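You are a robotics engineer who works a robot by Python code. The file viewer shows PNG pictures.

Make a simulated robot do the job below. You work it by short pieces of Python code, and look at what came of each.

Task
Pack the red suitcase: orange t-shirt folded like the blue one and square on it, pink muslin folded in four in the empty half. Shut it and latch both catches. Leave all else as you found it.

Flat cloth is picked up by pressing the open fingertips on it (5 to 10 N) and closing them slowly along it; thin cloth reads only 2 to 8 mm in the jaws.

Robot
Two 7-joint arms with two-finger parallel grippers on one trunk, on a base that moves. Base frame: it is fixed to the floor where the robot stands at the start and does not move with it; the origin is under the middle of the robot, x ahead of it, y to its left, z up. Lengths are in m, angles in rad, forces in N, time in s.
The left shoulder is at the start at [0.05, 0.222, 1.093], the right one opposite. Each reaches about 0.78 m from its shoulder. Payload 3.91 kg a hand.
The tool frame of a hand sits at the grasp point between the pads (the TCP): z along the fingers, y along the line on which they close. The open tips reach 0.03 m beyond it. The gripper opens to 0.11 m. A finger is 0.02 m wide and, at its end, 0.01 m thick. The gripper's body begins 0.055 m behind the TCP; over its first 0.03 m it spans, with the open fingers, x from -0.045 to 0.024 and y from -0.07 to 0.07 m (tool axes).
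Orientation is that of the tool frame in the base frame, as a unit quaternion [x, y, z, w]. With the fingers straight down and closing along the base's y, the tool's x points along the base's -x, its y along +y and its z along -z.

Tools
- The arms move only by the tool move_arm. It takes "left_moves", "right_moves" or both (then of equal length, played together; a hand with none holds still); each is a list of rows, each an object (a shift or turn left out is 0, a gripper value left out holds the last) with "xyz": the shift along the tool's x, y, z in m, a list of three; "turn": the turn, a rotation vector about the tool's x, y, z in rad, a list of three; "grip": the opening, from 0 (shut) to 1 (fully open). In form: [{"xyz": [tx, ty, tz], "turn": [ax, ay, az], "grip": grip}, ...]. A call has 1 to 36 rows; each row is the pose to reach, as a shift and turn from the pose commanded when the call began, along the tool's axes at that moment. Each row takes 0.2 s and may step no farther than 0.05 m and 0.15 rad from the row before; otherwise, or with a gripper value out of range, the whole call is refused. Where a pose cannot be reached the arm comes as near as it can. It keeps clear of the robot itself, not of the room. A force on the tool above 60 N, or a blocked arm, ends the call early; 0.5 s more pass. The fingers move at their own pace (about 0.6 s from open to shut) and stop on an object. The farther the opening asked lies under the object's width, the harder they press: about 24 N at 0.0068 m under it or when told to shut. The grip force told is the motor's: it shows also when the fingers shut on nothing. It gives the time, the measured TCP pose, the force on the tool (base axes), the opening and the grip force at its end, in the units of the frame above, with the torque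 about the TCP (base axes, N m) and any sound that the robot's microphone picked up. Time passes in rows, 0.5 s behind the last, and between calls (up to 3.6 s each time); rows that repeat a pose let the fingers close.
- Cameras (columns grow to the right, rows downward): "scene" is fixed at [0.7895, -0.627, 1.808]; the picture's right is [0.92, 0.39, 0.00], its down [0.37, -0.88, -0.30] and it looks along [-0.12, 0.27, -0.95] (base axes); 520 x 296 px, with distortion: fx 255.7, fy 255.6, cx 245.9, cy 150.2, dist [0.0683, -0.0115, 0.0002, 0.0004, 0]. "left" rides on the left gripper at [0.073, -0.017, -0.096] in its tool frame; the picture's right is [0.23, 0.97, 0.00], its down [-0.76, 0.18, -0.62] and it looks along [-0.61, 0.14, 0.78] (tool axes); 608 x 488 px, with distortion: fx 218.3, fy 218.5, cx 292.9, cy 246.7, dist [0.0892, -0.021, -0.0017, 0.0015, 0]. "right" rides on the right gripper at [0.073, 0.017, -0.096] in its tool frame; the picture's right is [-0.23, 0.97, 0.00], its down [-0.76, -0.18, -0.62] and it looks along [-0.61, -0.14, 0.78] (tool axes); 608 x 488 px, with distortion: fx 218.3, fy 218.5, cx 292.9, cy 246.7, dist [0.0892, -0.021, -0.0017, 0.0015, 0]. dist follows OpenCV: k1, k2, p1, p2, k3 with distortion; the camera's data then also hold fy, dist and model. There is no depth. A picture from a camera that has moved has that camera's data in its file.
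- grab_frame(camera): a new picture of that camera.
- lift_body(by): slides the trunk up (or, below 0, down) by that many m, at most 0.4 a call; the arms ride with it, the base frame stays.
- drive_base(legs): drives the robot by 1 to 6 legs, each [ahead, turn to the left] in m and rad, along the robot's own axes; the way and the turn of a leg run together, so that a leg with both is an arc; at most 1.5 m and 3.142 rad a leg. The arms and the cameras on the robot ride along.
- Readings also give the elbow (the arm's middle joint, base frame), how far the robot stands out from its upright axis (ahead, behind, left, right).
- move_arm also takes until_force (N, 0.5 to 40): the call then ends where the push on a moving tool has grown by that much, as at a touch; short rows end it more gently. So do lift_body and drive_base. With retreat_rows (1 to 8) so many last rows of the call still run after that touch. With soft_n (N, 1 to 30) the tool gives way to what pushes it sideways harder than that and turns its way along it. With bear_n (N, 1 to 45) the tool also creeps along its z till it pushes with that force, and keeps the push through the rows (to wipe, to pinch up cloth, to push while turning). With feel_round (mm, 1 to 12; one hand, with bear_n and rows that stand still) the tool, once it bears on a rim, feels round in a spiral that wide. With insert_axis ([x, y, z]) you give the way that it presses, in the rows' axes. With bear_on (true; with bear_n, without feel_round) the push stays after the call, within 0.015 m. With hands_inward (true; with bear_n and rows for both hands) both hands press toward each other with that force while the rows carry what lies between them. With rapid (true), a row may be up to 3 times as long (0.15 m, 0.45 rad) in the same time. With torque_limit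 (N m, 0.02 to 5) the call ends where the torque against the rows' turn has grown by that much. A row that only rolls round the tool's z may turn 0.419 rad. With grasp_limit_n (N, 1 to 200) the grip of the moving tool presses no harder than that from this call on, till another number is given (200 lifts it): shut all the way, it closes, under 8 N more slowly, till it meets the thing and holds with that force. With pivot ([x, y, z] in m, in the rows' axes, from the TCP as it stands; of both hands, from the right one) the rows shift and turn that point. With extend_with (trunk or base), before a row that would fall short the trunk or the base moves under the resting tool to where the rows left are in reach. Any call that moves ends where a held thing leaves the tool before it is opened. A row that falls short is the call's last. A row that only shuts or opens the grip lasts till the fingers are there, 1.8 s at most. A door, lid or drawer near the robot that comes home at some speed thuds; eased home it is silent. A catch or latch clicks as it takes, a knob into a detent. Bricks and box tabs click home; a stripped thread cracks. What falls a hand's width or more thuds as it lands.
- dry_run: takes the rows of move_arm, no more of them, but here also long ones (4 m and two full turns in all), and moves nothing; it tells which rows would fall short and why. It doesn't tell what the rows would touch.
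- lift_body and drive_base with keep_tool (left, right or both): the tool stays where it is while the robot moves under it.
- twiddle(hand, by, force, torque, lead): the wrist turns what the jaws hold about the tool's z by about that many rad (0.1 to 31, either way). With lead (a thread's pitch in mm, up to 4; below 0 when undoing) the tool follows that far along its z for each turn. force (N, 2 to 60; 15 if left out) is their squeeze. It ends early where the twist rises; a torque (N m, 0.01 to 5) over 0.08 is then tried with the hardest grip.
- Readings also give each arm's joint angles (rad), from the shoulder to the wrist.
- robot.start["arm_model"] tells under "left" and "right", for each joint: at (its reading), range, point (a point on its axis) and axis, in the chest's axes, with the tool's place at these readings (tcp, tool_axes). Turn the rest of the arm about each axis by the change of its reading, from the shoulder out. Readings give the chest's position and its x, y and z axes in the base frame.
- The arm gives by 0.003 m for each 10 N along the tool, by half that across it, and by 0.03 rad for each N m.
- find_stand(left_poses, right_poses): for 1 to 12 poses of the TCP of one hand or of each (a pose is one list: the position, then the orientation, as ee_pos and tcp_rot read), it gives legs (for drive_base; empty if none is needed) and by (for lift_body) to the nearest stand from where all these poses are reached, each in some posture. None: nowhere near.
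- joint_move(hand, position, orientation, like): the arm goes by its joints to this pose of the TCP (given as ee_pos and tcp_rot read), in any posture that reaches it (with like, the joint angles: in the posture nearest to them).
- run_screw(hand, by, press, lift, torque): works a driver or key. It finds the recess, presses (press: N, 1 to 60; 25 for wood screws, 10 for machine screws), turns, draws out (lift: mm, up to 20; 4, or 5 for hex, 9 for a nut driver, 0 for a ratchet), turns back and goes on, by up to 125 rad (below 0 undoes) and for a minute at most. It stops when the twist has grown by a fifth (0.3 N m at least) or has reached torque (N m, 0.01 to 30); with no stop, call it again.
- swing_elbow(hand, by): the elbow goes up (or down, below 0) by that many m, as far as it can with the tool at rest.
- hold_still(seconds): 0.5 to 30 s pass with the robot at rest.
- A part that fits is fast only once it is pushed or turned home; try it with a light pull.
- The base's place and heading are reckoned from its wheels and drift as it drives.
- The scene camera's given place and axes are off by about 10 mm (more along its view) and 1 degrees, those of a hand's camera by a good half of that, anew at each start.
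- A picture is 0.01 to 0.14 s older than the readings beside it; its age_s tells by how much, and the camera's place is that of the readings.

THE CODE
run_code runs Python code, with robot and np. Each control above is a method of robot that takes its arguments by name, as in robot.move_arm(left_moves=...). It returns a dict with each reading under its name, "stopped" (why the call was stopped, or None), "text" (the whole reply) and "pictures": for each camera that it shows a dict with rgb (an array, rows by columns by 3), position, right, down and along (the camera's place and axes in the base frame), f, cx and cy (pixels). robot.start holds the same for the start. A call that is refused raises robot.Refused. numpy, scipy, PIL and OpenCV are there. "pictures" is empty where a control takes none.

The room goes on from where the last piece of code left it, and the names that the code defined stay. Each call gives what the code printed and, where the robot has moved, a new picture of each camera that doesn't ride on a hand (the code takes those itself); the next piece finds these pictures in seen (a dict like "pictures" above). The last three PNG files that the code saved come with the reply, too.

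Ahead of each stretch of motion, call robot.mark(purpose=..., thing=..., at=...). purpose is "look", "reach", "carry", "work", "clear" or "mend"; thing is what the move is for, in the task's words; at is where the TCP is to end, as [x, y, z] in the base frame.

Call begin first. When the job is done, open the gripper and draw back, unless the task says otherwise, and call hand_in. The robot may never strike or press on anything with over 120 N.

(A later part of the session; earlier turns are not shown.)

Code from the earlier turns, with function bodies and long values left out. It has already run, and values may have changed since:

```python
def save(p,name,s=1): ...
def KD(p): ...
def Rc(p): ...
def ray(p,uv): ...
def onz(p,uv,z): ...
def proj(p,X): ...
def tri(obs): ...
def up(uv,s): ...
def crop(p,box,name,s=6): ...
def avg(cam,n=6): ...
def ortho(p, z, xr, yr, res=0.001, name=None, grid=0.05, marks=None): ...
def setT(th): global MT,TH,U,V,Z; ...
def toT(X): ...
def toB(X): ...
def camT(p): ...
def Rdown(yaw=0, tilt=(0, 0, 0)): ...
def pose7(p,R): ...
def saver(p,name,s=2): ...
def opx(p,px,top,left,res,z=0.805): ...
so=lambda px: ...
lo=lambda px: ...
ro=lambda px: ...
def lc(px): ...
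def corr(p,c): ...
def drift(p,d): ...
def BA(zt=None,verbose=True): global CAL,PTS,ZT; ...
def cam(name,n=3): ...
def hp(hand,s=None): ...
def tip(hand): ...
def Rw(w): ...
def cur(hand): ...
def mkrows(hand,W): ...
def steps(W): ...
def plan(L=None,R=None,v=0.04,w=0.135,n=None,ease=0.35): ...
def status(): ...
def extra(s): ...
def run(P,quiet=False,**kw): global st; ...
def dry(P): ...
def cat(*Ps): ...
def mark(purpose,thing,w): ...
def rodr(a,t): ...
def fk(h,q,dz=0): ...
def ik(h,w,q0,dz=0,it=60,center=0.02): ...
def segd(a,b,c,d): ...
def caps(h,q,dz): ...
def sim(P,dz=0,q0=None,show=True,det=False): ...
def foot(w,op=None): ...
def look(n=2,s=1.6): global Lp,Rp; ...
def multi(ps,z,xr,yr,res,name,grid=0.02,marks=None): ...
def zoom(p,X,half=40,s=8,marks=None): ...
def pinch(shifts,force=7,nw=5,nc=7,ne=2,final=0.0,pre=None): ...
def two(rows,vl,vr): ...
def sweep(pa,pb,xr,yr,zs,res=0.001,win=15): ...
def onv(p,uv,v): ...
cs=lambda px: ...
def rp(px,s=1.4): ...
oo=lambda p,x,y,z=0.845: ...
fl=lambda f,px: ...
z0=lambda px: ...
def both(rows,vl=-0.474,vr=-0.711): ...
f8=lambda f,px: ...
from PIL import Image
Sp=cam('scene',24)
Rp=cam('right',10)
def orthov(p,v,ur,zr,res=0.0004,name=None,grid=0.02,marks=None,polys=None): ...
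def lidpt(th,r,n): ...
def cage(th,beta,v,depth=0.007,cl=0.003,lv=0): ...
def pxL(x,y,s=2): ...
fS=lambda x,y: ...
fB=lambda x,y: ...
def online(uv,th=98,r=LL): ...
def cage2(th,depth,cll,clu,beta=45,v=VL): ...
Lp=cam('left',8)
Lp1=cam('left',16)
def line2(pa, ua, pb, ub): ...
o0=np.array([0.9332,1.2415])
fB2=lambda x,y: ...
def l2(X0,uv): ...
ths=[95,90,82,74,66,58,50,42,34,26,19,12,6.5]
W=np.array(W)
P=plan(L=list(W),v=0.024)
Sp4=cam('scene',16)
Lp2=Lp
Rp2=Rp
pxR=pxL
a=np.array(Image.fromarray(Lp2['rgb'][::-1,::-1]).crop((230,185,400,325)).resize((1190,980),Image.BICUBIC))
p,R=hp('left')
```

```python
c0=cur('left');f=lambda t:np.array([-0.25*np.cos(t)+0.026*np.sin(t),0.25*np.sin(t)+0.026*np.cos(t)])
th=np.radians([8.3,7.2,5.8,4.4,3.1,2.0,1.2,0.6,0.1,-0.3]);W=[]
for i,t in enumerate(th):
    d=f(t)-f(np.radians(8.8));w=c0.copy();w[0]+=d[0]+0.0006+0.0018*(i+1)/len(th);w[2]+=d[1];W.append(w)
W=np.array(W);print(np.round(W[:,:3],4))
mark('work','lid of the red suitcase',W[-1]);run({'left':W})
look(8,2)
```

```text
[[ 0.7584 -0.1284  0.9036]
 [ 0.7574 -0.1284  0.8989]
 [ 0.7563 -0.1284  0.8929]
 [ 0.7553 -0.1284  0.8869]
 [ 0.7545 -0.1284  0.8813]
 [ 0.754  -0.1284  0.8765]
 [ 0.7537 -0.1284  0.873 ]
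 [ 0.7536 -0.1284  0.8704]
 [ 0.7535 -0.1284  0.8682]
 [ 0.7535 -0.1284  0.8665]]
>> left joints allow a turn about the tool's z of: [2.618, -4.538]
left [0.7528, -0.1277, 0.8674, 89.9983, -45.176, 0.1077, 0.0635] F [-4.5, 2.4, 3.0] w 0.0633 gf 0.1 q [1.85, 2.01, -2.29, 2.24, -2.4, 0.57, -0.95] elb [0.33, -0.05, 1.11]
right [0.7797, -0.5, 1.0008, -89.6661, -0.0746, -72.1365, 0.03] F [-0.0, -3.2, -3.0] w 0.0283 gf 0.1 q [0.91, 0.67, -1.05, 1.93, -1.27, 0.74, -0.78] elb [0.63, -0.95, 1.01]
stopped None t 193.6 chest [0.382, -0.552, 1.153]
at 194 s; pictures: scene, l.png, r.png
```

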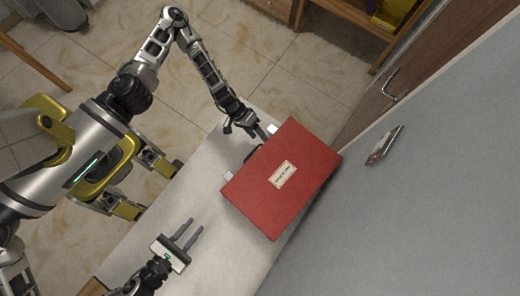

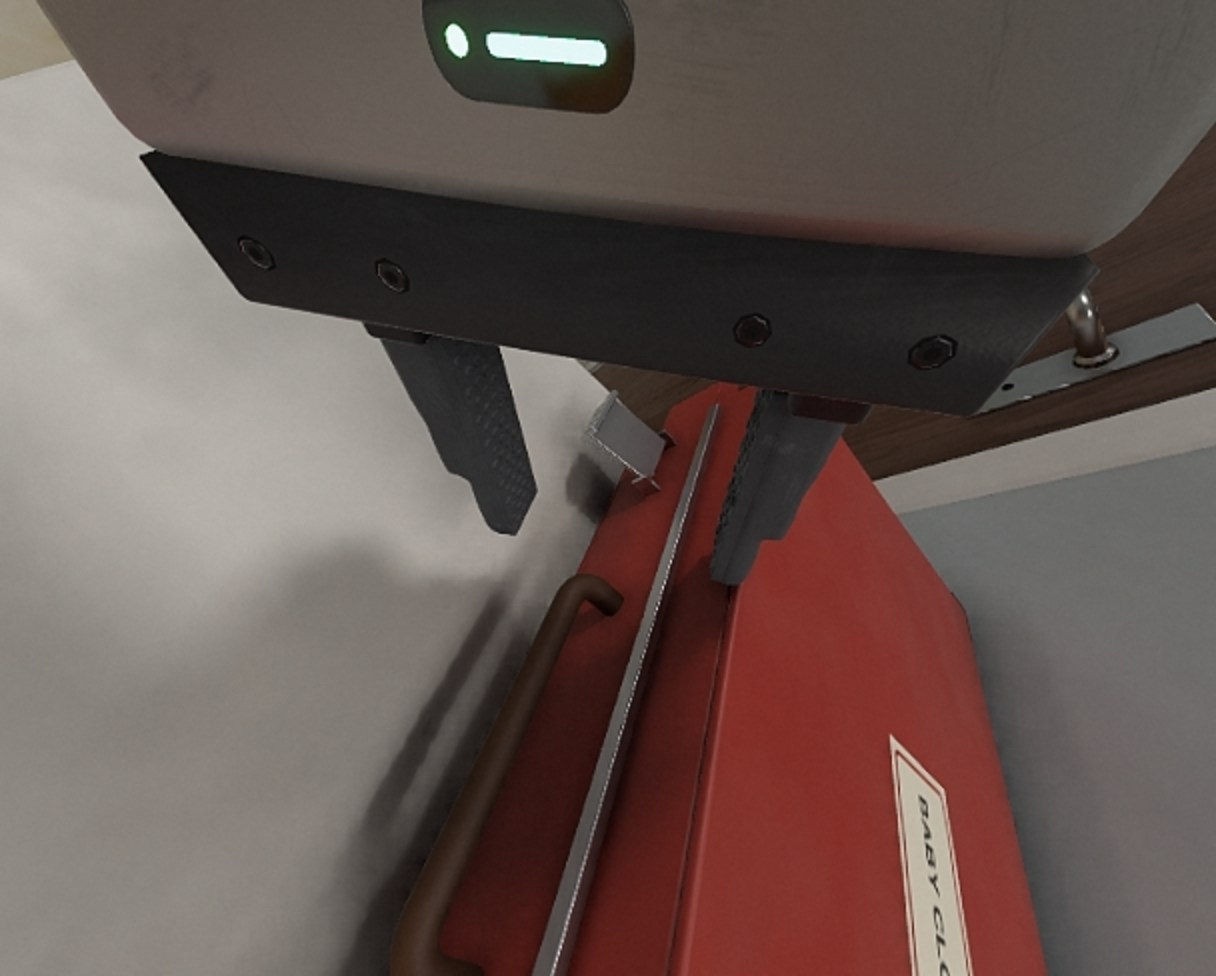

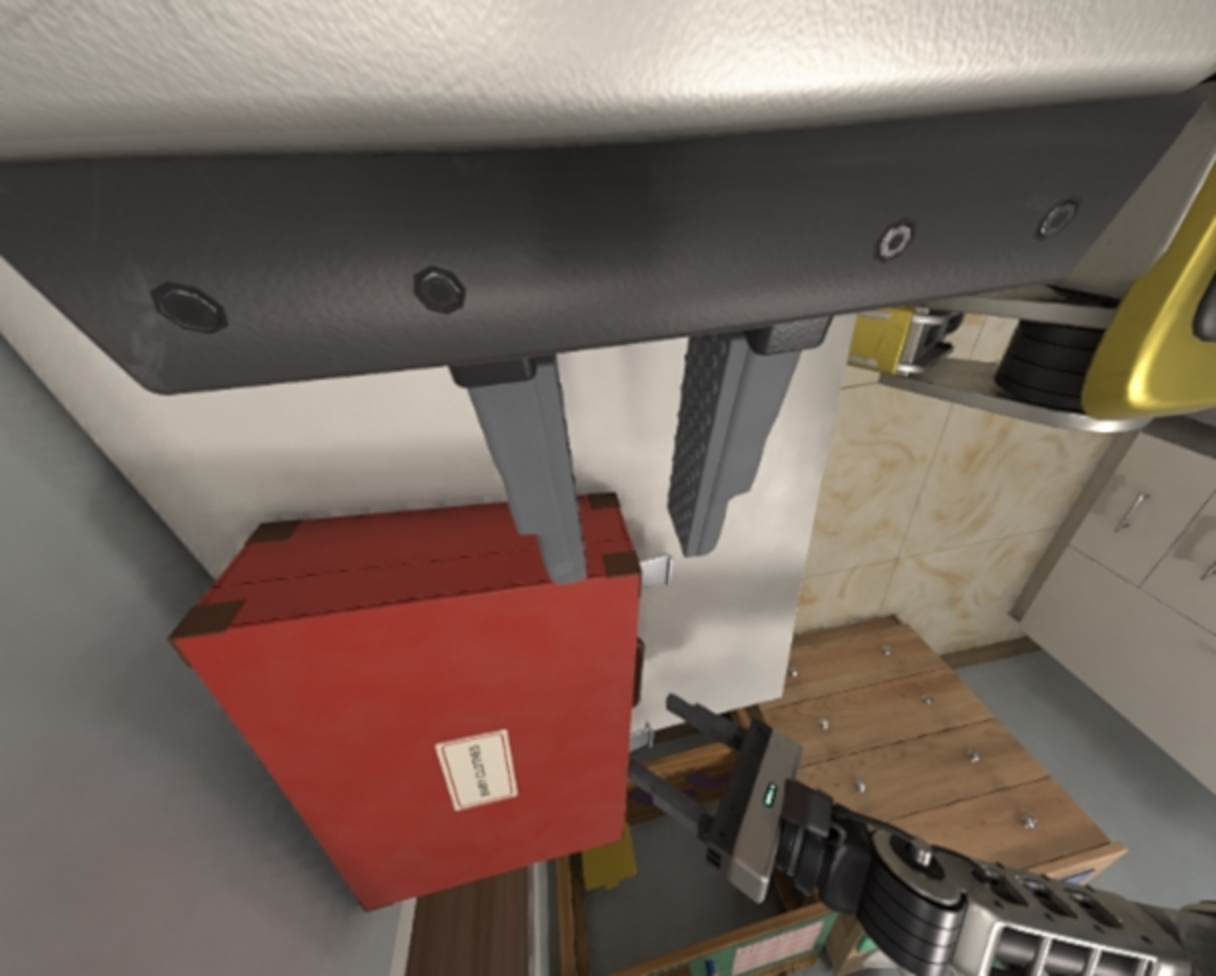

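```python
Lp3=cam('left',16);Rp3=cam('right',12);Sp5=cam('scene',16)
def crop(p,x0,y0,w,h,s,gain=1.5):
    a=np.array(Image.fromarray(p['rgb'][::-1,::-1]).crop((x0,y0,x0+w,y0+h)).resize((w*s,h*s),Image.BICUBIC))
    return np.clip(a*gain,0,255).astype(np.uint8),(lambda x,y:np.array([607-(x0+(x+.5)/s-.5),487-(y0+(y+.5)/s-.5)]))
a,fa=crop(Lp2,258,192,60,64,13);b,fb=crop(Lp3,286,186,60,64,13)
Image.fromarray(np.hstack([a,b])).save('a.png')
c,fc=crop(Rp3,295,255,60,130,8);Image.fromarray(c).save('c.png')
ortho(Sp5,0.85,(0.68,1.08),(-0.44,0.06),0.0005,'b.png',0.02)
print(Lp2['position'],Lp3['position'])
```

```text
[ 0.681  -0.2038  1.012 ] [ 0.6753 -0.203   0.9734]
at 194 s; pictures: a.png, c.png, b.png
```

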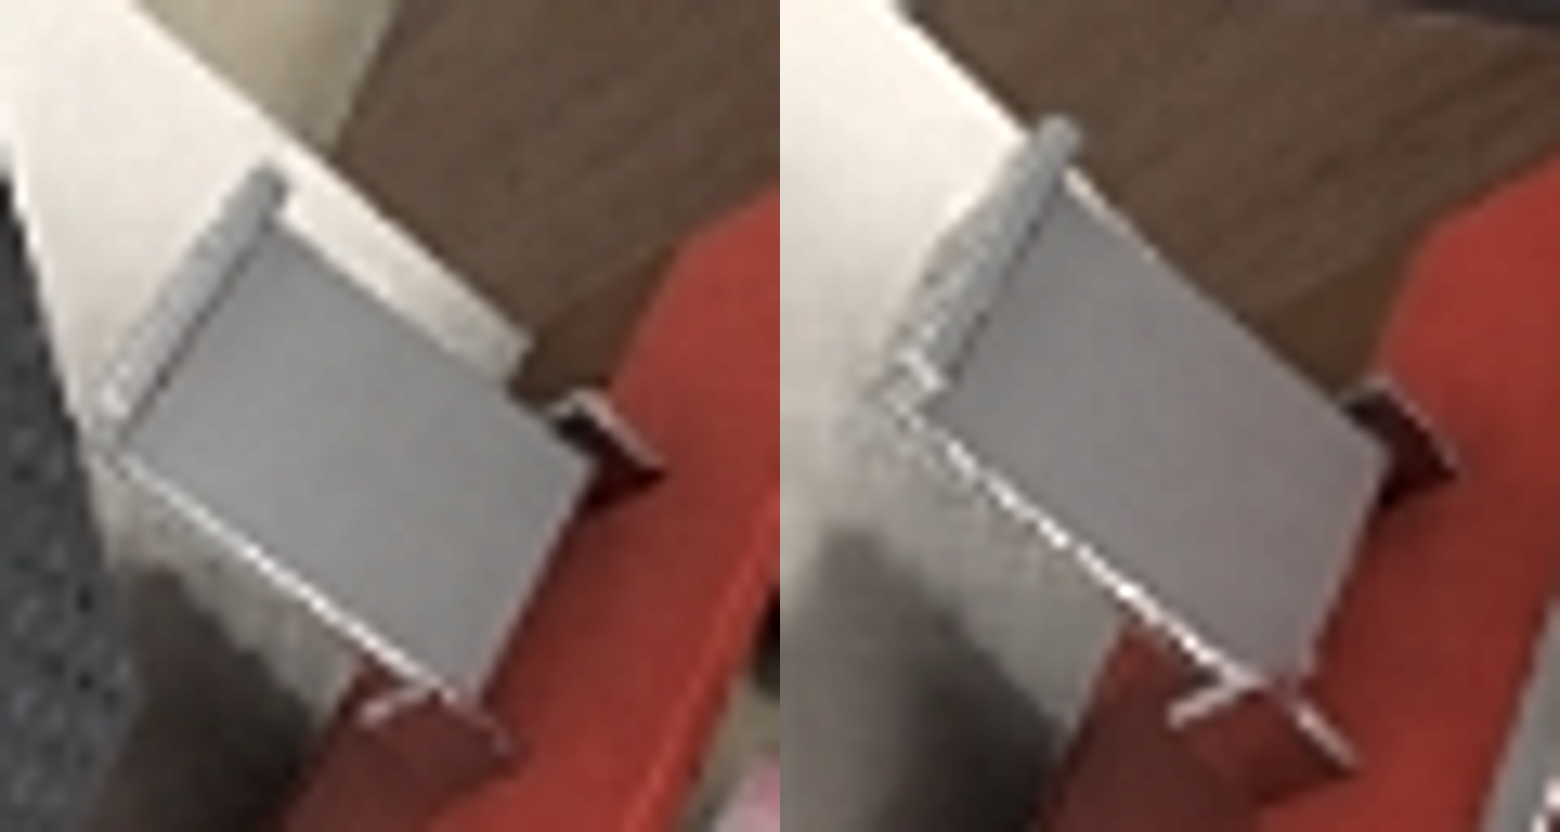

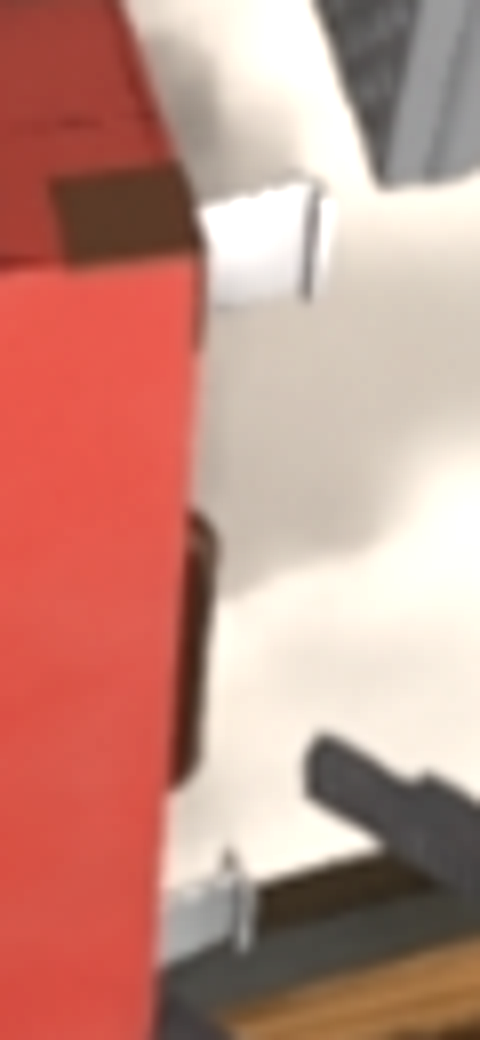

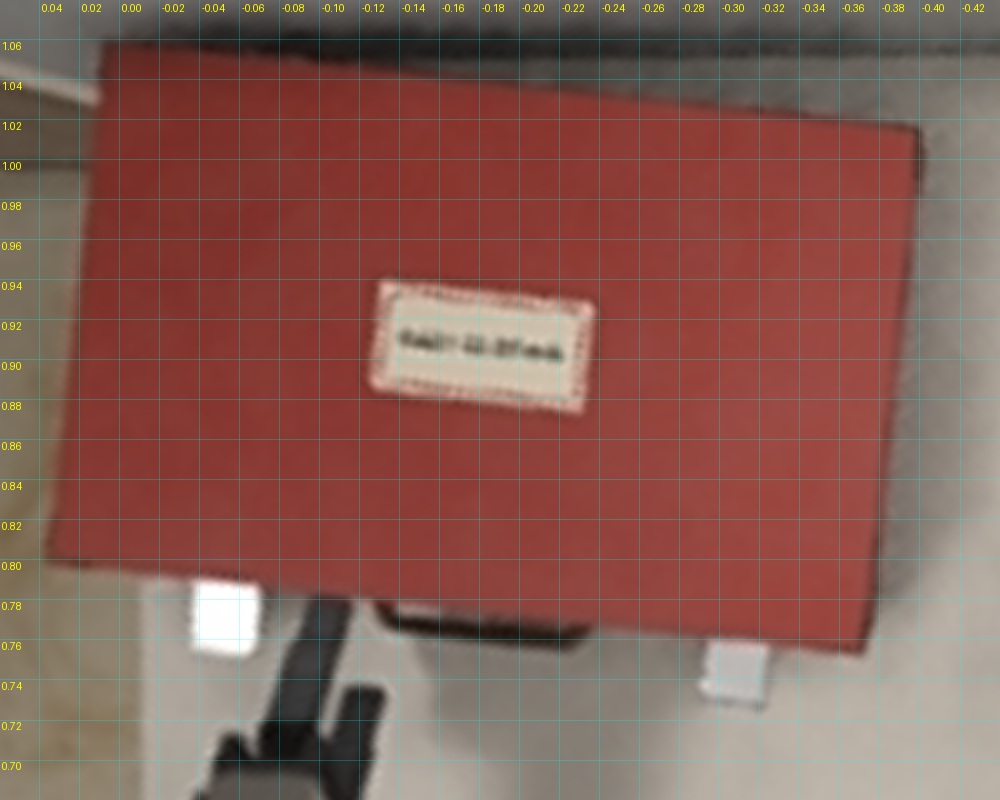

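```python
for nm,pa,pb in[('tip -v',(120,445),(145,410)),('tip +v',(270,220),(280,190)),('root +v',(592,462),(605,455)),('root -v',(472,705),(520,690)),('hook +v',(275,170),(280,120)),('brk -v wall',(512,750),(575,768)),('brk +v wall',(665,470),(678,472))]:
    X,e=tri([(Lp2,fa(*pa)),(Lp3,fb(*pb))]);print(nm,np.round(X,4),e,[np.round(onz(Lp3,fb(*pb),z),4).tolist() for z in(0.835,0.84,0.845)])
fo=lambda x,y:proj(Sp5,np.array([1.08-y*0.0005,0.06-x*0.0005,0.85]))
print('L tip-v',tri([(Sp5,fo(254,655)),(Lp3,fb(130,405))]));print('L tip+v',tri([(Sp5,fo(193,648)),(Lp3,fb(265,180))]))
print('R tip -v',tri([(Sp5,fo(765,708)),(Rp3,fc(318,185))]));print('R tip +v',tri([(Sp5,fo(702,698)),(Rp3,fc(310,298))]))
for z in(0.835,0.84,0.845):print(z,np.round(onz(Rp3,fc(318,185),z),4),np.round(onz(Rp3,fc(310,298),z),4))
for nm,p,z in[('R front bottom',pxR(616,493),0.802),('R back bottom',pxR(260,523),0.802),('R front top',pxR(640,573),0.901),('R back top',pxR(172,637),0.901),('L front top',pxR(620,842),0.901),('L back top',pxR(367,910),0.901)]:print(nm,np.round(onz(Rp3,p,z),4))
for nm,p,z in[('top edge',pxL(681,972),0.901),('top edge',pxL(733,600),0.901),('bottom',pxL(578,573),0.802),('bottom',pxL(612,505),0.802)]:print(nm,np.round(onz(Lp3,p,z),4))
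for nm,pa,pb in[('handle root L',(542,604),(616,603)),('handle bend L',(508,588),(580,585))]:
    X,e=tri([(Lp2,pxL(*pa)),(Lp3,pxL(*pb))]);print(nm,np.round(X,4),e)
print('bead',l2.__name__,line2(Lp2,pxL(536,972),Lp3,pxL(548,972)),line2(Lp2,pxL(660,590),Lp3,pxL(662,590)))
```

```text
tip -v [ 0.7397 -0.0761  0.8463] [array([-0.4, -1.2]), array([0.4, 1.4])] [[0.7464, -0.0659, 0.835], [0.7438, -0.0708, 0.84], [0.7412, -0.0758, 0.845]]
tip +v [ 0.7435 -0.0482  0.8452] [array([-0.5, -1.8]), array([0.5, 2. ])] [[0.7504, -0.0376, 0.835], [0.7477, -0.0436, 0.84], [0.7449, -0.0495, 0.845]]
root +v [ 0.7773 -0.0486  0.8483] [array([-0.3, -1.4]), array([0.3, 1.5])] [[0.7891, -0.0337, 0.835], [0.785, -0.0398, 0.84], [0.7809, -0.0459, 0.845]]
root -v [ 0.7701 -0.0819  0.8549] [array([-0.2, -0.7]), array([0.2, 0.8])] [[0.7866, -0.0623, 0.835], [0.7825, -0.0674, 0.84], [0.7785, -0.0724, 0.845]]
hook +v [ 0.7416 -0.0433  0.8456] [array([-0.5, -1.3]), array([0.5, 1.4])] [[0.7481, -0.0313, 0.835], [0.7455, -0.0375, 0.84], [0.7429, -0.0437, 0.845]]
brk -v wall [ 0.7731 -0.0867  0.8585] [array([-0.2, -1.7]), array([0.3, 1.9])] [[0.794, -0.0649, 0.835], [0.7898, -0.0699, 0.84], [0.7855, -0.0749, 0.845]]
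brk +v wall [ 0.784  -0.0449  0.8495] [array([-0.3, -1.6]), array([0.3, 1.8])] [[0.7977, -0.0284, 0.835], [0.7933, -0.0347, 0.84], [0.7889, -0.041, 0.845]]
L tip-v (array([ 0.7488, -0.059 ,  0.8276]), [array([0., 0.]), array([0. , 0.1])])
L tip+v (array([ 0.7527, -0.028 ,  0.8271]), [array([0. , 0.1]), array([0.1, 0.6])])
R tip -v (array([ 0.7202, -0.3209,  0.8309]), [array([-0.5, -0.3]), array([ 1.2, -0.2])])
R tip +v (array([ 0.7246, -0.2891,  0.8336]), [array([-0.7, -0.4]), array([ 1.8, -0.2])])
0.835 [ 0.7192 -0.3248  0.835 ] [ 0.7216 -0.2903  0.835 ]
0.84 [ 0.7207 -0.3298  0.84  ] [ 0.723  -0.2959  0.84  ]
0.845 [ 0.7221 -0.3348  0.845 ] [ 0.7244 -0.3016  0.845 ]
R front bottom [ 0.7562 -0.3778  0.802 ]
R back bottom [ 1.0094 -0.407   0.802 ]
R front top [ 0.7586 -0.3807  0.901 ]
R back top [ 1.0061 -0.409   0.901 ]
L front top [0.8019 0.0245 0.901 ]
L back top [ 1.0505 -0.0115  0.901 ]
top edge [ 0.767  -0.2165  0.901 ]
top edge [ 0.7739 -0.1454  0.901 ]
bottom [ 0.7832 -0.1128  0.802 ]
bottom [ 0.7903 -0.0662  0.802 ]
handle root L [ 0.7655 -0.1437  0.8591] [array([ 0.1, -1.1]), array([-0. ,  1.3])]
handle bend L [ 0.7505 -0.144   0.857 ] [array([ 0.1, -1.3]), array([-0. ,  1.5])]
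bead l2 [ 1.5777 -0.0761] [ 3.2882 -1.7241]
at 194 s; pictures: none, as the robot has not moved
```

```python
nrm=np.array([-0.9945,0.1045]);tng=np.array([0.1045,0.9945])
hingeL=np.array([0.783,-0.051,0.838]);hingeR=np.array([0.756,-0.3105,0.838])
def cw(hg,du,dz,lv=0,op=0.0,beta=45):
    p=hg[:2]-nrm*du;l=(90-beta)*nrm+lv*tng
    return np.array([p[0],p[1],hg[2]+dz,84,l[0],l[1],op])
path=[(-0.050,-0.024),(-0.035,-0.025),(-0.0345,-0.012),(-0.031,0.0),(-0.025,0.010),(-0.018,0.016),(-0.012,0.020),(-0.007,0.021)]
preL=cw(hingeL,-0.052,-0.022)
holdR=np.array([0.85,-0.305,0.912,-96,-4,-38,0.05])
c0=cur('left');w1=c0+[-0.022,0.015,-0.002,-1,0,1,-0.02];w2=preL+[-0.006,-0.02,0.018,1,0,-1,0.008]
P=plan(L=[w1,w2,preL],R=[[0.80,-0.44,0.985,-92,-1,-62,0.036],[0.835,-0.35,0.945,-95,-3,-46,0.046],holdR]);q=sim(P);dry(P)
WL=np.array([cw(hingeL,*p) for p in path]);q=sim({'left':WL,'right':np.tile(holdR,(len(WL),1))},q0=q)
for lv in(0,10,18):
    WR=np.array([cw(hingeR,*p,lv=lv) for p in path]);T=np.linspace(cw(hingeL,-0.05,0.02),WR[0],8);WW=np.vstack([T,WR])
    sim({'left':WW,'right':np.tile(holdR,(len(WW),1))},q0=q)
    dry({'left':np.vstack([P['left'][::2],WL[::2],WW]),'right':np.vstack([P['right'][::2],np.tile(holdR,(len(WW)+4,1))])})
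print(np.round(P['left'],3));print(np.round(P['right'],3))
```

```text
N 7 {'left': (0.0002, 5), 'right': (0.0, 6)} gap 0.253 6 {'left': [0.73, 1.84, -1.62, 1.87, -1.89, -0.11, -1.34], 'right': [1.34, -0.19, -1.47, 1.02, -1.63, 0.94, -0.34]}
7 rows: every row is in reach
N 8 {'left': (0.0002, 2), 'right': (0.0, 0)} gap 0.221 7 {'left': [0.23, 1.89, -1.05, 1.88, -1.9, -0.07, -1.16], 'right': [1.36, -0.19, -1.5, 1.02, -1.59, 0.91, -0.34]}
N 16 {'left': (0.0247, 7), 'right': (0.0, 0)} gap 0.053 15 {'left': [-1.03, 2.41, 0.07, 2.49, -0.17, -1.06, -2.29], 'right': [1.37, -0.19, -1.53, 1.02, -1.57, 0.9, -0.34]}
24 rows: left hand would fall short: row 14, 15, 16, 17, 18, 19, 20, 21, 22, 23, 24 (row 14: joint 3, 5 at its end (1 is at the shoulder); short by 0.029 m and 0.0 rad; the last pose is in reach with the trunk moved by 0.05 m; with extend_with the robot looks for a place from which the rows are in reach)
N 16 {'left': (0.02, 14), 'right': (0.0, 0)} gap 0.009 14 {'left': [1.76, 1.44, -2.55, 2.48, -0.05, -0.77, -2.98], 'right': [1.37, -0.19, -1.53, 1.02, -1.57, 0.9, -0.34]}
24 rows: left hand would fall short: row 15, 16, 17, 18, 19, 20, 21, 22, 23, 24 (row 15: joint 3, 5 at its end (1 is at the shoulder); short by 0.039 m and 0.017 rad; another posture of the arm reaches the last pose; with extend_with the robot looks for a place from which the rows are in reach)
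N 16 {'left': (0.0002, 11), 'right': (0.0, 0)} gap 0.076 15 {'left': [-0.55, 1.66, -0.21, 2.42, -0.02, -0.48, -2.98], 'right': [1.37, -0.19, -1.53, 1.02, -1.57, 0.9, -0.34]}
24 rows: left hand would fall short: row 15, 16, 17, 18, 19, 20, 21, 22, 23, 24 (row 15: joint 3, 5 at its end (1 is at the shoulder); short by 0.018 m and 0.017 rad; another posture of the arm reaches the last pose; with extend_with the robot looks for a place from which the rows are in reach)
[[  0.744  -0.124   0.867  89.815 -45.176   0.351   0.058]
 [  0.732  -0.115   0.866  89.17  -45.176   0.957   0.046]
 [  0.728  -0.101   0.86   88.027 -45.093   1.781   0.033]
 [  0.726  -0.083   0.847  86.33  -44.875   2.801   0.018]
 [  0.725  -0.065   0.834  84.979 -44.753   3.721   0.008]
 [  0.728  -0.052   0.822  84.238 -44.753   4.411   0.002]
 [  0.731  -0.046   0.816  84.    -44.753   4.702  -0.   ]]
[[  0.785  -0.482   0.997 -90.384  -0.318 -69.181   0.032]
 [  0.797  -0.447   0.987 -91.73   -0.869 -63.276   0.035]
 [  0.81   -0.414   0.976 -92.952  -1.53  -57.374   0.039]
 [  0.823  -0.381   0.961 -94.081  -2.28  -51.545   0.043]
 [  0.835  -0.349   0.945 -95.019  -3.017 -45.866   0.046]
 [  0.845  -0.319   0.924 -95.725  -3.683 -40.532   0.049]
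 [  0.85   -0.305   0.912 -96.     -4.    -38.      0.05 ]]
at 194 s; pictures: scene
```

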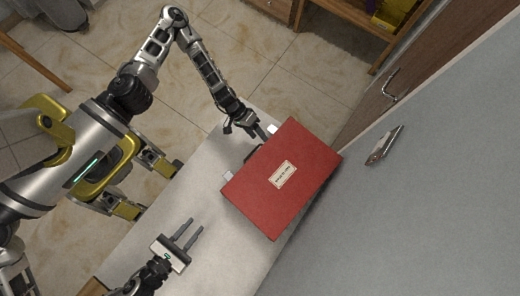

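```python
preL=cw(hingeL,-0.053,-0.022,beta=48)
w1=c0+[-0.022,0.015,-0.002,-1,0,1,-0.024];w2=preL+[-0.006,-0.02,0.018,1,0,-1,0.004]
holdR=np.array([0.85,-0.305,0.917,-96,-4,-38,0.05])
P=plan(L=[w1,w2,preL],R=[[0.80,-0.44,0.985,-92,-1,-62,0.036],[0.835,-0.35,0.95,-95,-3,-46,0.046],holdR],n=9)
for h,w in(('left',preL),('right',holdR)):print(h,np.round([f[2] for f in foot(w)],4))
mark('reach','left catch',preL);run(P)
look(10,2)
```

```text
left [0.816  0.816  0.8214 0.8214 0.816  0.816  0.8106 0.8106]
right [0.912  0.9219 0.912  0.9219 0.9121 0.922  0.9121 0.922 ]
>> left joints allow a turn about the tool's z of: [1.222, -6.283]
>> right joints allow a turn about the tool's z of: [3.316, -2.618]
left [0.7328, -0.0468, 0.8151, 83.864, -41.3828, 4.2485, 0.0] F [0.2, -0.6, -0.4] w 0.0 gf 19.1 q [1.44, 1.9, -2.1, 1.88, -1.55, 0.22, -1.82] elb [0.36, -0.04, 1.15]
right [0.8499, -0.3048, 0.9164, -96.0961, -4.0271, -38.0049, 0.05] F [-2.0, -2.4, -0.9] w 0.0492 gf 0.0 q [1.33, -0.2, -1.43, 1.03, -1.67, 0.97, -0.33] elb [0.71, -0.7, 1.08]
stopped None t 195.8 chest [0.382, -0.552, 1.152]
at 196 s; pictures: scene, l.png, r.png
```

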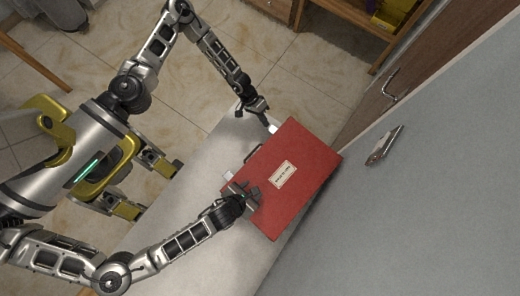

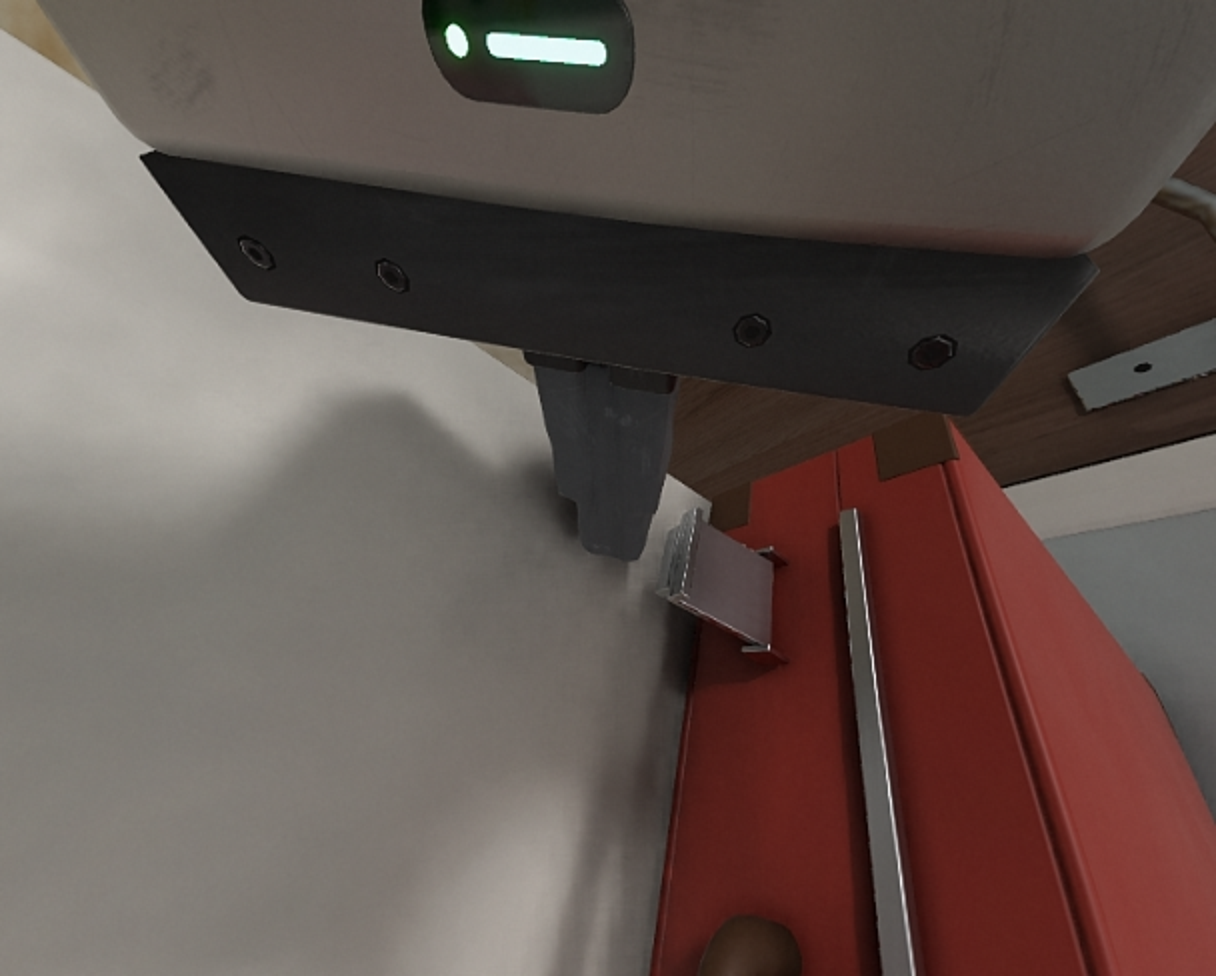

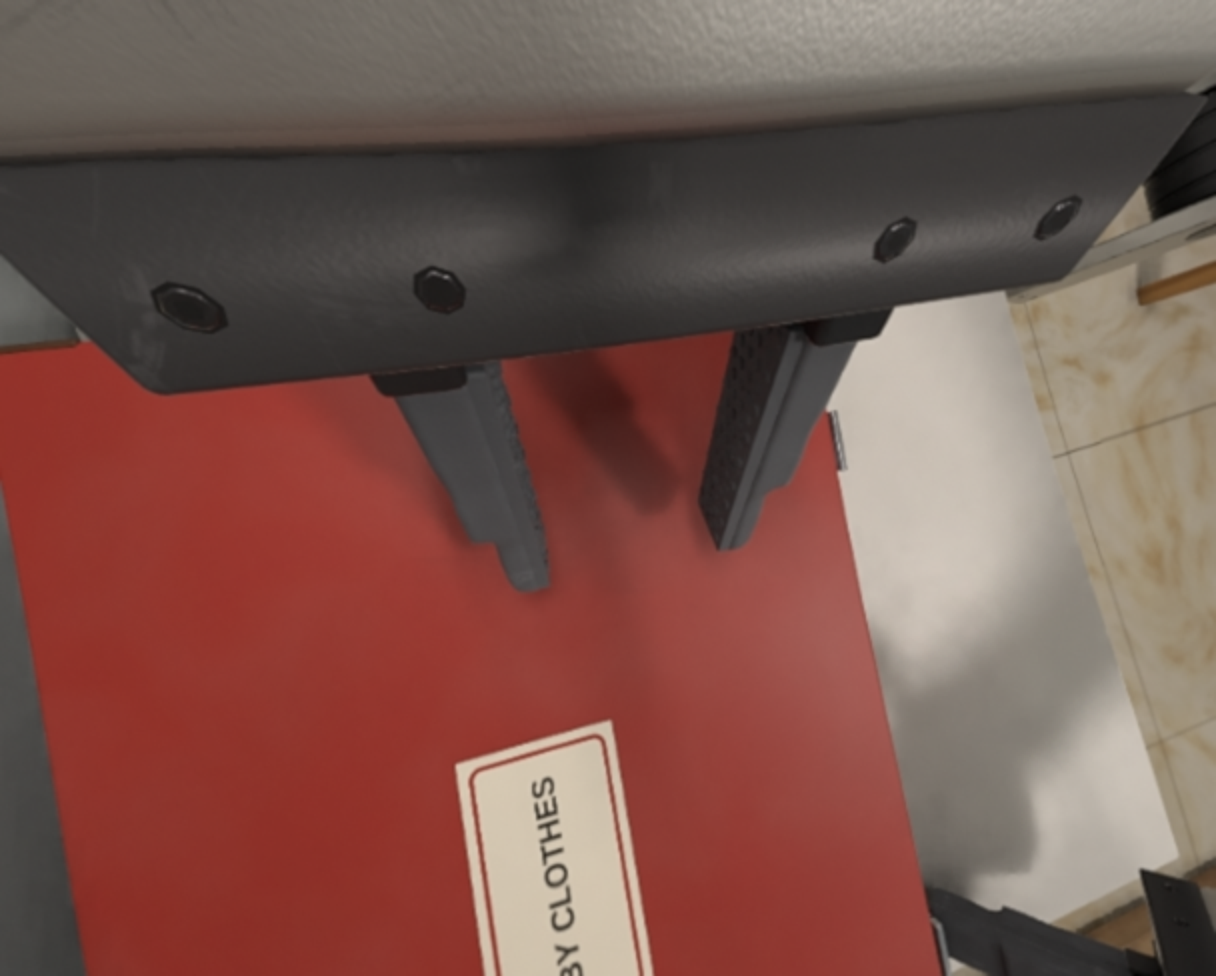

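```python
Lp4=cam('left',16)
a,f4=crop(Lp4,280,245,160,100,9,1.8);Image.fromarray(a).save('a.png')
print(Lp4['position'])
```

```text
[ 0.6545 -0.1146  0.9254]
at 196 s; pictures: a.png
```

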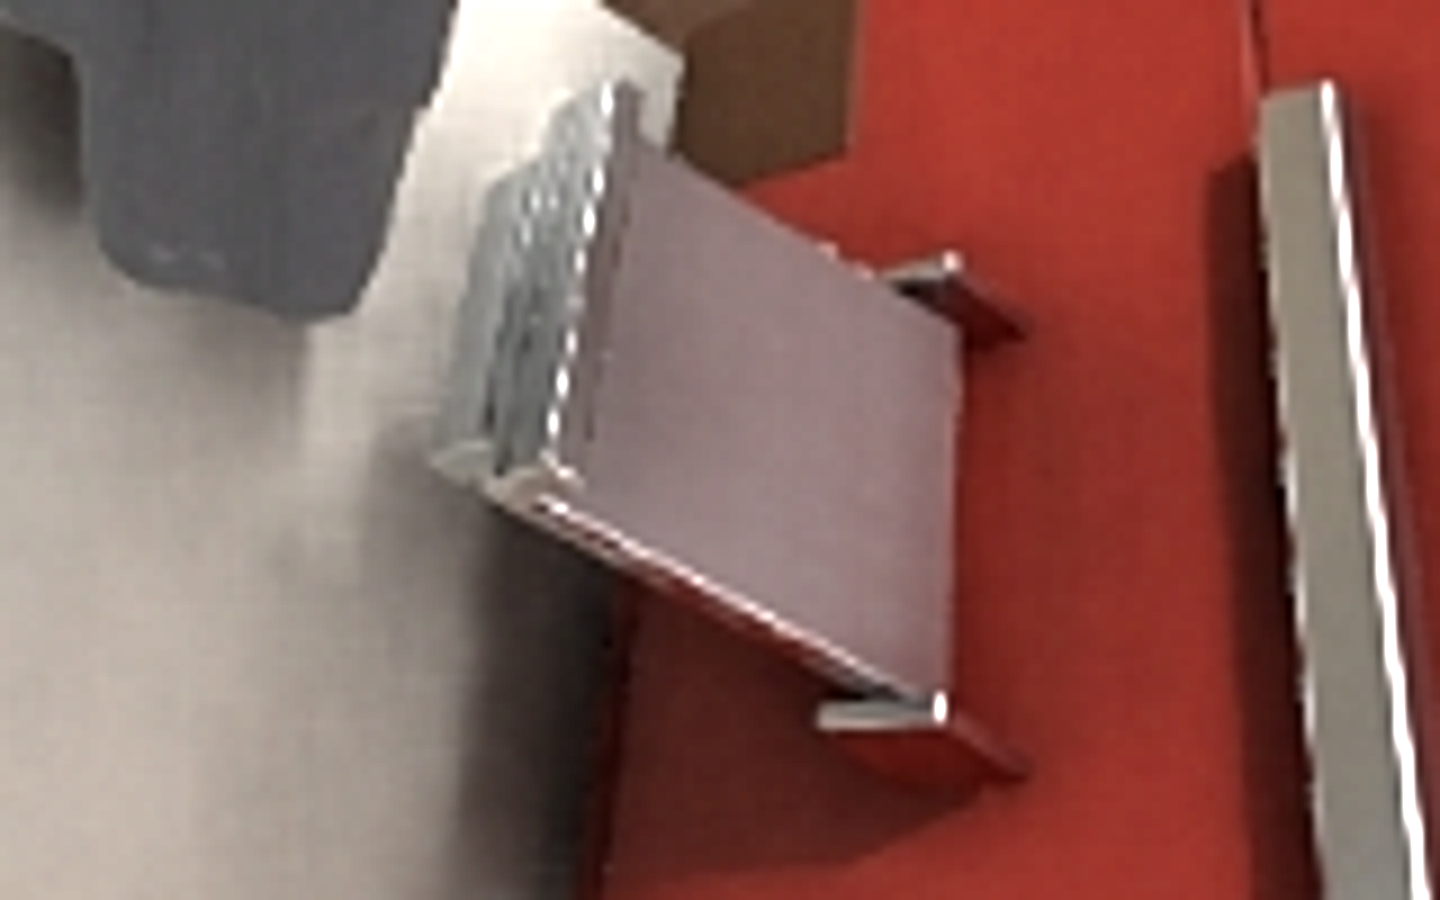

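```python
for nm,pb,pc in[('hook -v',(130,360),(552,462)),('hook +v',(275,120),(615,85)),('inner tip -v',(145,412),(560,505)),('lip -v',(85,395),(432,462)),('root +v',(605,455),(958,325)),('brk -v wall',(575,768),(1028,773)),('brk +v wall',(678,472),(1026,335)),('brk -v top out',(512,688),(940,710)),('brk -v bot out',(392,718),(820,718)),('brk +v top out',(600,382),(950,262))]:
    X,e=tri([(Lp3,fb(*pb)),(Lp4,f4(*pc))]);print(nm,np.round(X,4),e)
X,e=tri([(Lp3,pxL(716,404)),(Lp4,f4(1327,85))]);print('bead end',np.round(X,4),e)
def onface(p,uv,off=0,u0=0.789):
    d=ray(p,uv);o=p['position'];n3=np.r_[nrm,0];X0=np.array([u0,-0.052,0])+off*n3
    return np.round(o+d*((X0-o)@n3)/(d@n3),4)
for nm,p in[('bottom',f4(590,880)),('seam',f4(1250,10)),('top',pxL(1090,972)),('top',pxL(960,470)),('brk wall',f4(1028,773))]:print(nm,onface(Lp4,p))
orthov(Lp4,-0.066,(0.71,0.81),(0.795,0.905),0.0001,'a.png',0.005)
```

```text
hook -v [ 0.7416 -0.0673  0.8391] [array([ 0.2, -0.1]), array([-0.2,  0.1])]
hook +v [ 0.7455 -0.0368  0.8388] [array([ 0.2, -0.1]), array([-0.4,  0.2])]
inner tip -v [ 0.7451 -0.0684  0.837 ] [array([ 0.4, -0.1]), array([-0.6,  0.3])]
lip -v [ 0.7432 -0.064   0.8281] [array([ 1.9, -0.5]), array([-2.7,  1.2])]
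root +v [ 0.7845 -0.0405  0.8406] [array([-0.,  0.]), array([ 0.1, -0. ])]
brk -v wall [ 0.7861 -0.0741  0.8437] [array([ 0.4, -0.2]), array([-0.6,  0.3])]
brk +v wall [ 0.7898 -0.0397  0.8436] [array([ 0.2, -0.1]), array([-0.3,  0.2])]
brk -v top out [ 0.7786 -0.0718  0.8426] [array([ 1. , -0.4]), array([-1.5,  0.8])]
brk -v bot out [ 0.7759 -0.0727  0.8338] [array([ 0.2, -0.1]), array([-0.4,  0.2])]
brk +v top out [ 0.7798 -0.0376  0.8434] [array([ 0., -0.]), array([-0.,  0.])]
bead end [ 0.7865 -0.0274  0.8708] [array([-0.1,  0.1]), array([ 0.1, -0.1])]
bottom [ 0.786  -0.0801  0.8027]
seam [ 0.793  -0.0141  0.8634]
top [ 0.7814 -0.1245  0.8952]
top [ 0.7923 -0.0209  0.8996]
brk wall [ 0.7867 -0.0742  0.8429]
at 196 s; pictures: a.png
```

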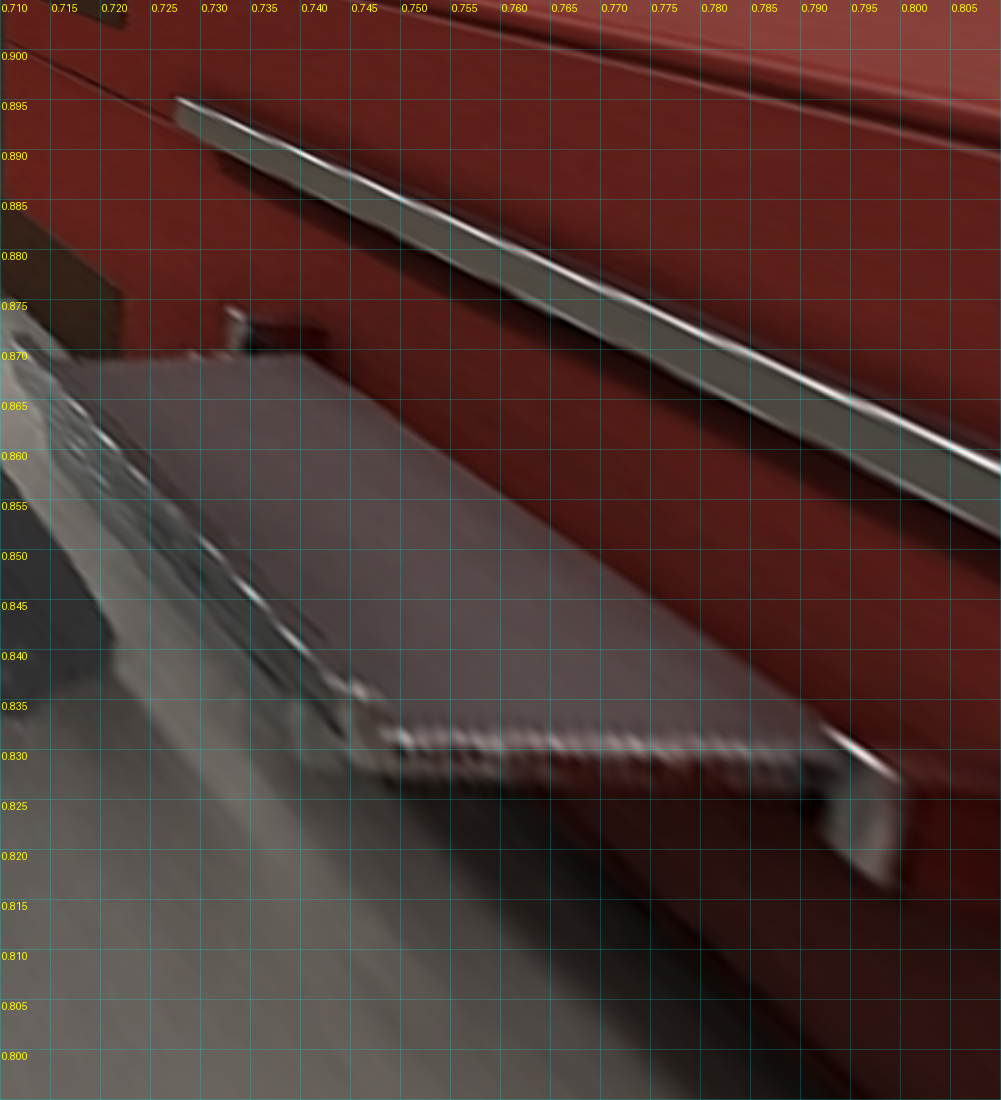

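```python
p,R=hp('right');ax=[float(x) for x in R.T@np.array([0,0,-1.])]
w=cur('right');w[2]=0.906
mark('work','lid of the red suitcase',w)
rows=[{'xyz':[float(x*min(1,(i+1)/2)*0.006) for x in ax],'turn':[0,0,0],'grip':0.05/0.11} for i in range(8)]
try:
    st=robot.move_arm(right_moves=rows,bear_n=20,bear_on=True,insert_axis=ax);extra(st);status()
except robot.Refused as e:print('refused',e)
```

```text
>> right joints allow a turn about the tool's z of: [3.491, -2.618]
left [0.7319, -0.0474, 0.8161, 83.7635, -41.4736, 4.1984, 0.0] F [0.2, 0.0, -0.7] w 0.0 gf 18.8 q [1.44, 1.9, -2.1, 1.88, -1.55, 0.22, -1.82] elb [0.36, -0.04, 1.15]
right [0.8503, -0.305, 0.9045, -96.1558, -4.3127, -39.0426, 0.05] F [-2.8, -5.9, 20.8] w 0.049 gf 0.1 q [1.3, -0.19, -1.44, 1.02, -1.67, 0.93, -0.35] elb [0.71, -0.7, 1.08]
stopped None t 197.6 chest [0.381, -0.553, 1.152]
at 198 s; pictures: scene
```

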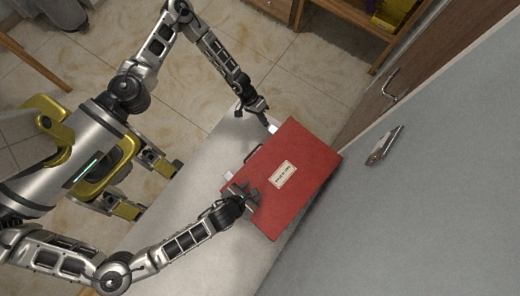

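```python
hingeL=np.array([0.7825,-0.056,0.8387])
path=[(-0.0425,-0.0263),(-0.0424,-0.0138),(-0.040,-0.0026),(-0.0346,0.0076),(-0.0297,0.0135),(-0.023,0.0194),(-0.0162,0.0233),(-0.0110,0.0243),(-0.007,0.0245),(-0.004,0.0245)]
WL=np.array([cw(hingeL,*p,beta=48) for p in path]);print(np.round(WL[:,:3],4))
mark('work','left catch',WL[-2]);run({'left':WL},until_force=16)
Lp=cam('left',10);saver(Lp,'l.png',2)
```

```text
[[ 0.7402 -0.0516  0.8124]
 [ 0.7403 -0.0516  0.8249]
 [ 0.7427 -0.0518  0.8361]
 [ 0.7481 -0.0524  0.8463]
 [ 0.753  -0.0529  0.8522]
 [ 0.7596 -0.0536  0.8581]
 [ 0.7664 -0.0543  0.862 ]
 [ 0.7716 -0.0549  0.863 ]
 [ 0.7755 -0.0553  0.8632]
 [ 0.7785 -0.0556  0.8632]]
>> left joints allow a turn about the tool's z of: [1.396, -4.538]
>> heard: click
left [0.7722, -0.0533, 0.8616, 84.135, -41.0857, 4.3403, 0.0] F [-12.1, 0.7, -0.4] w 0.0 gf 19.1 q [1.44, 1.86, -1.91, 1.9, -1.64, 0.4, -1.64] elb [0.37, -0.04, 1.15]
right [0.851, -0.3042, 0.9045, -96.2555, -4.4253, -39.1414, 0.05] F [-0.3, -2.8, 18.9] w 0.049 gf 0.1 q [1.3, -0.19, -1.44, 1.02, -1.67, 0.93, -0.36] elb [0.71, -0.7, 1.08]
stopped None t 201.5 chest [0.38, -0.553, 1.152]
at 202 s; pictures: scene, l.png
```

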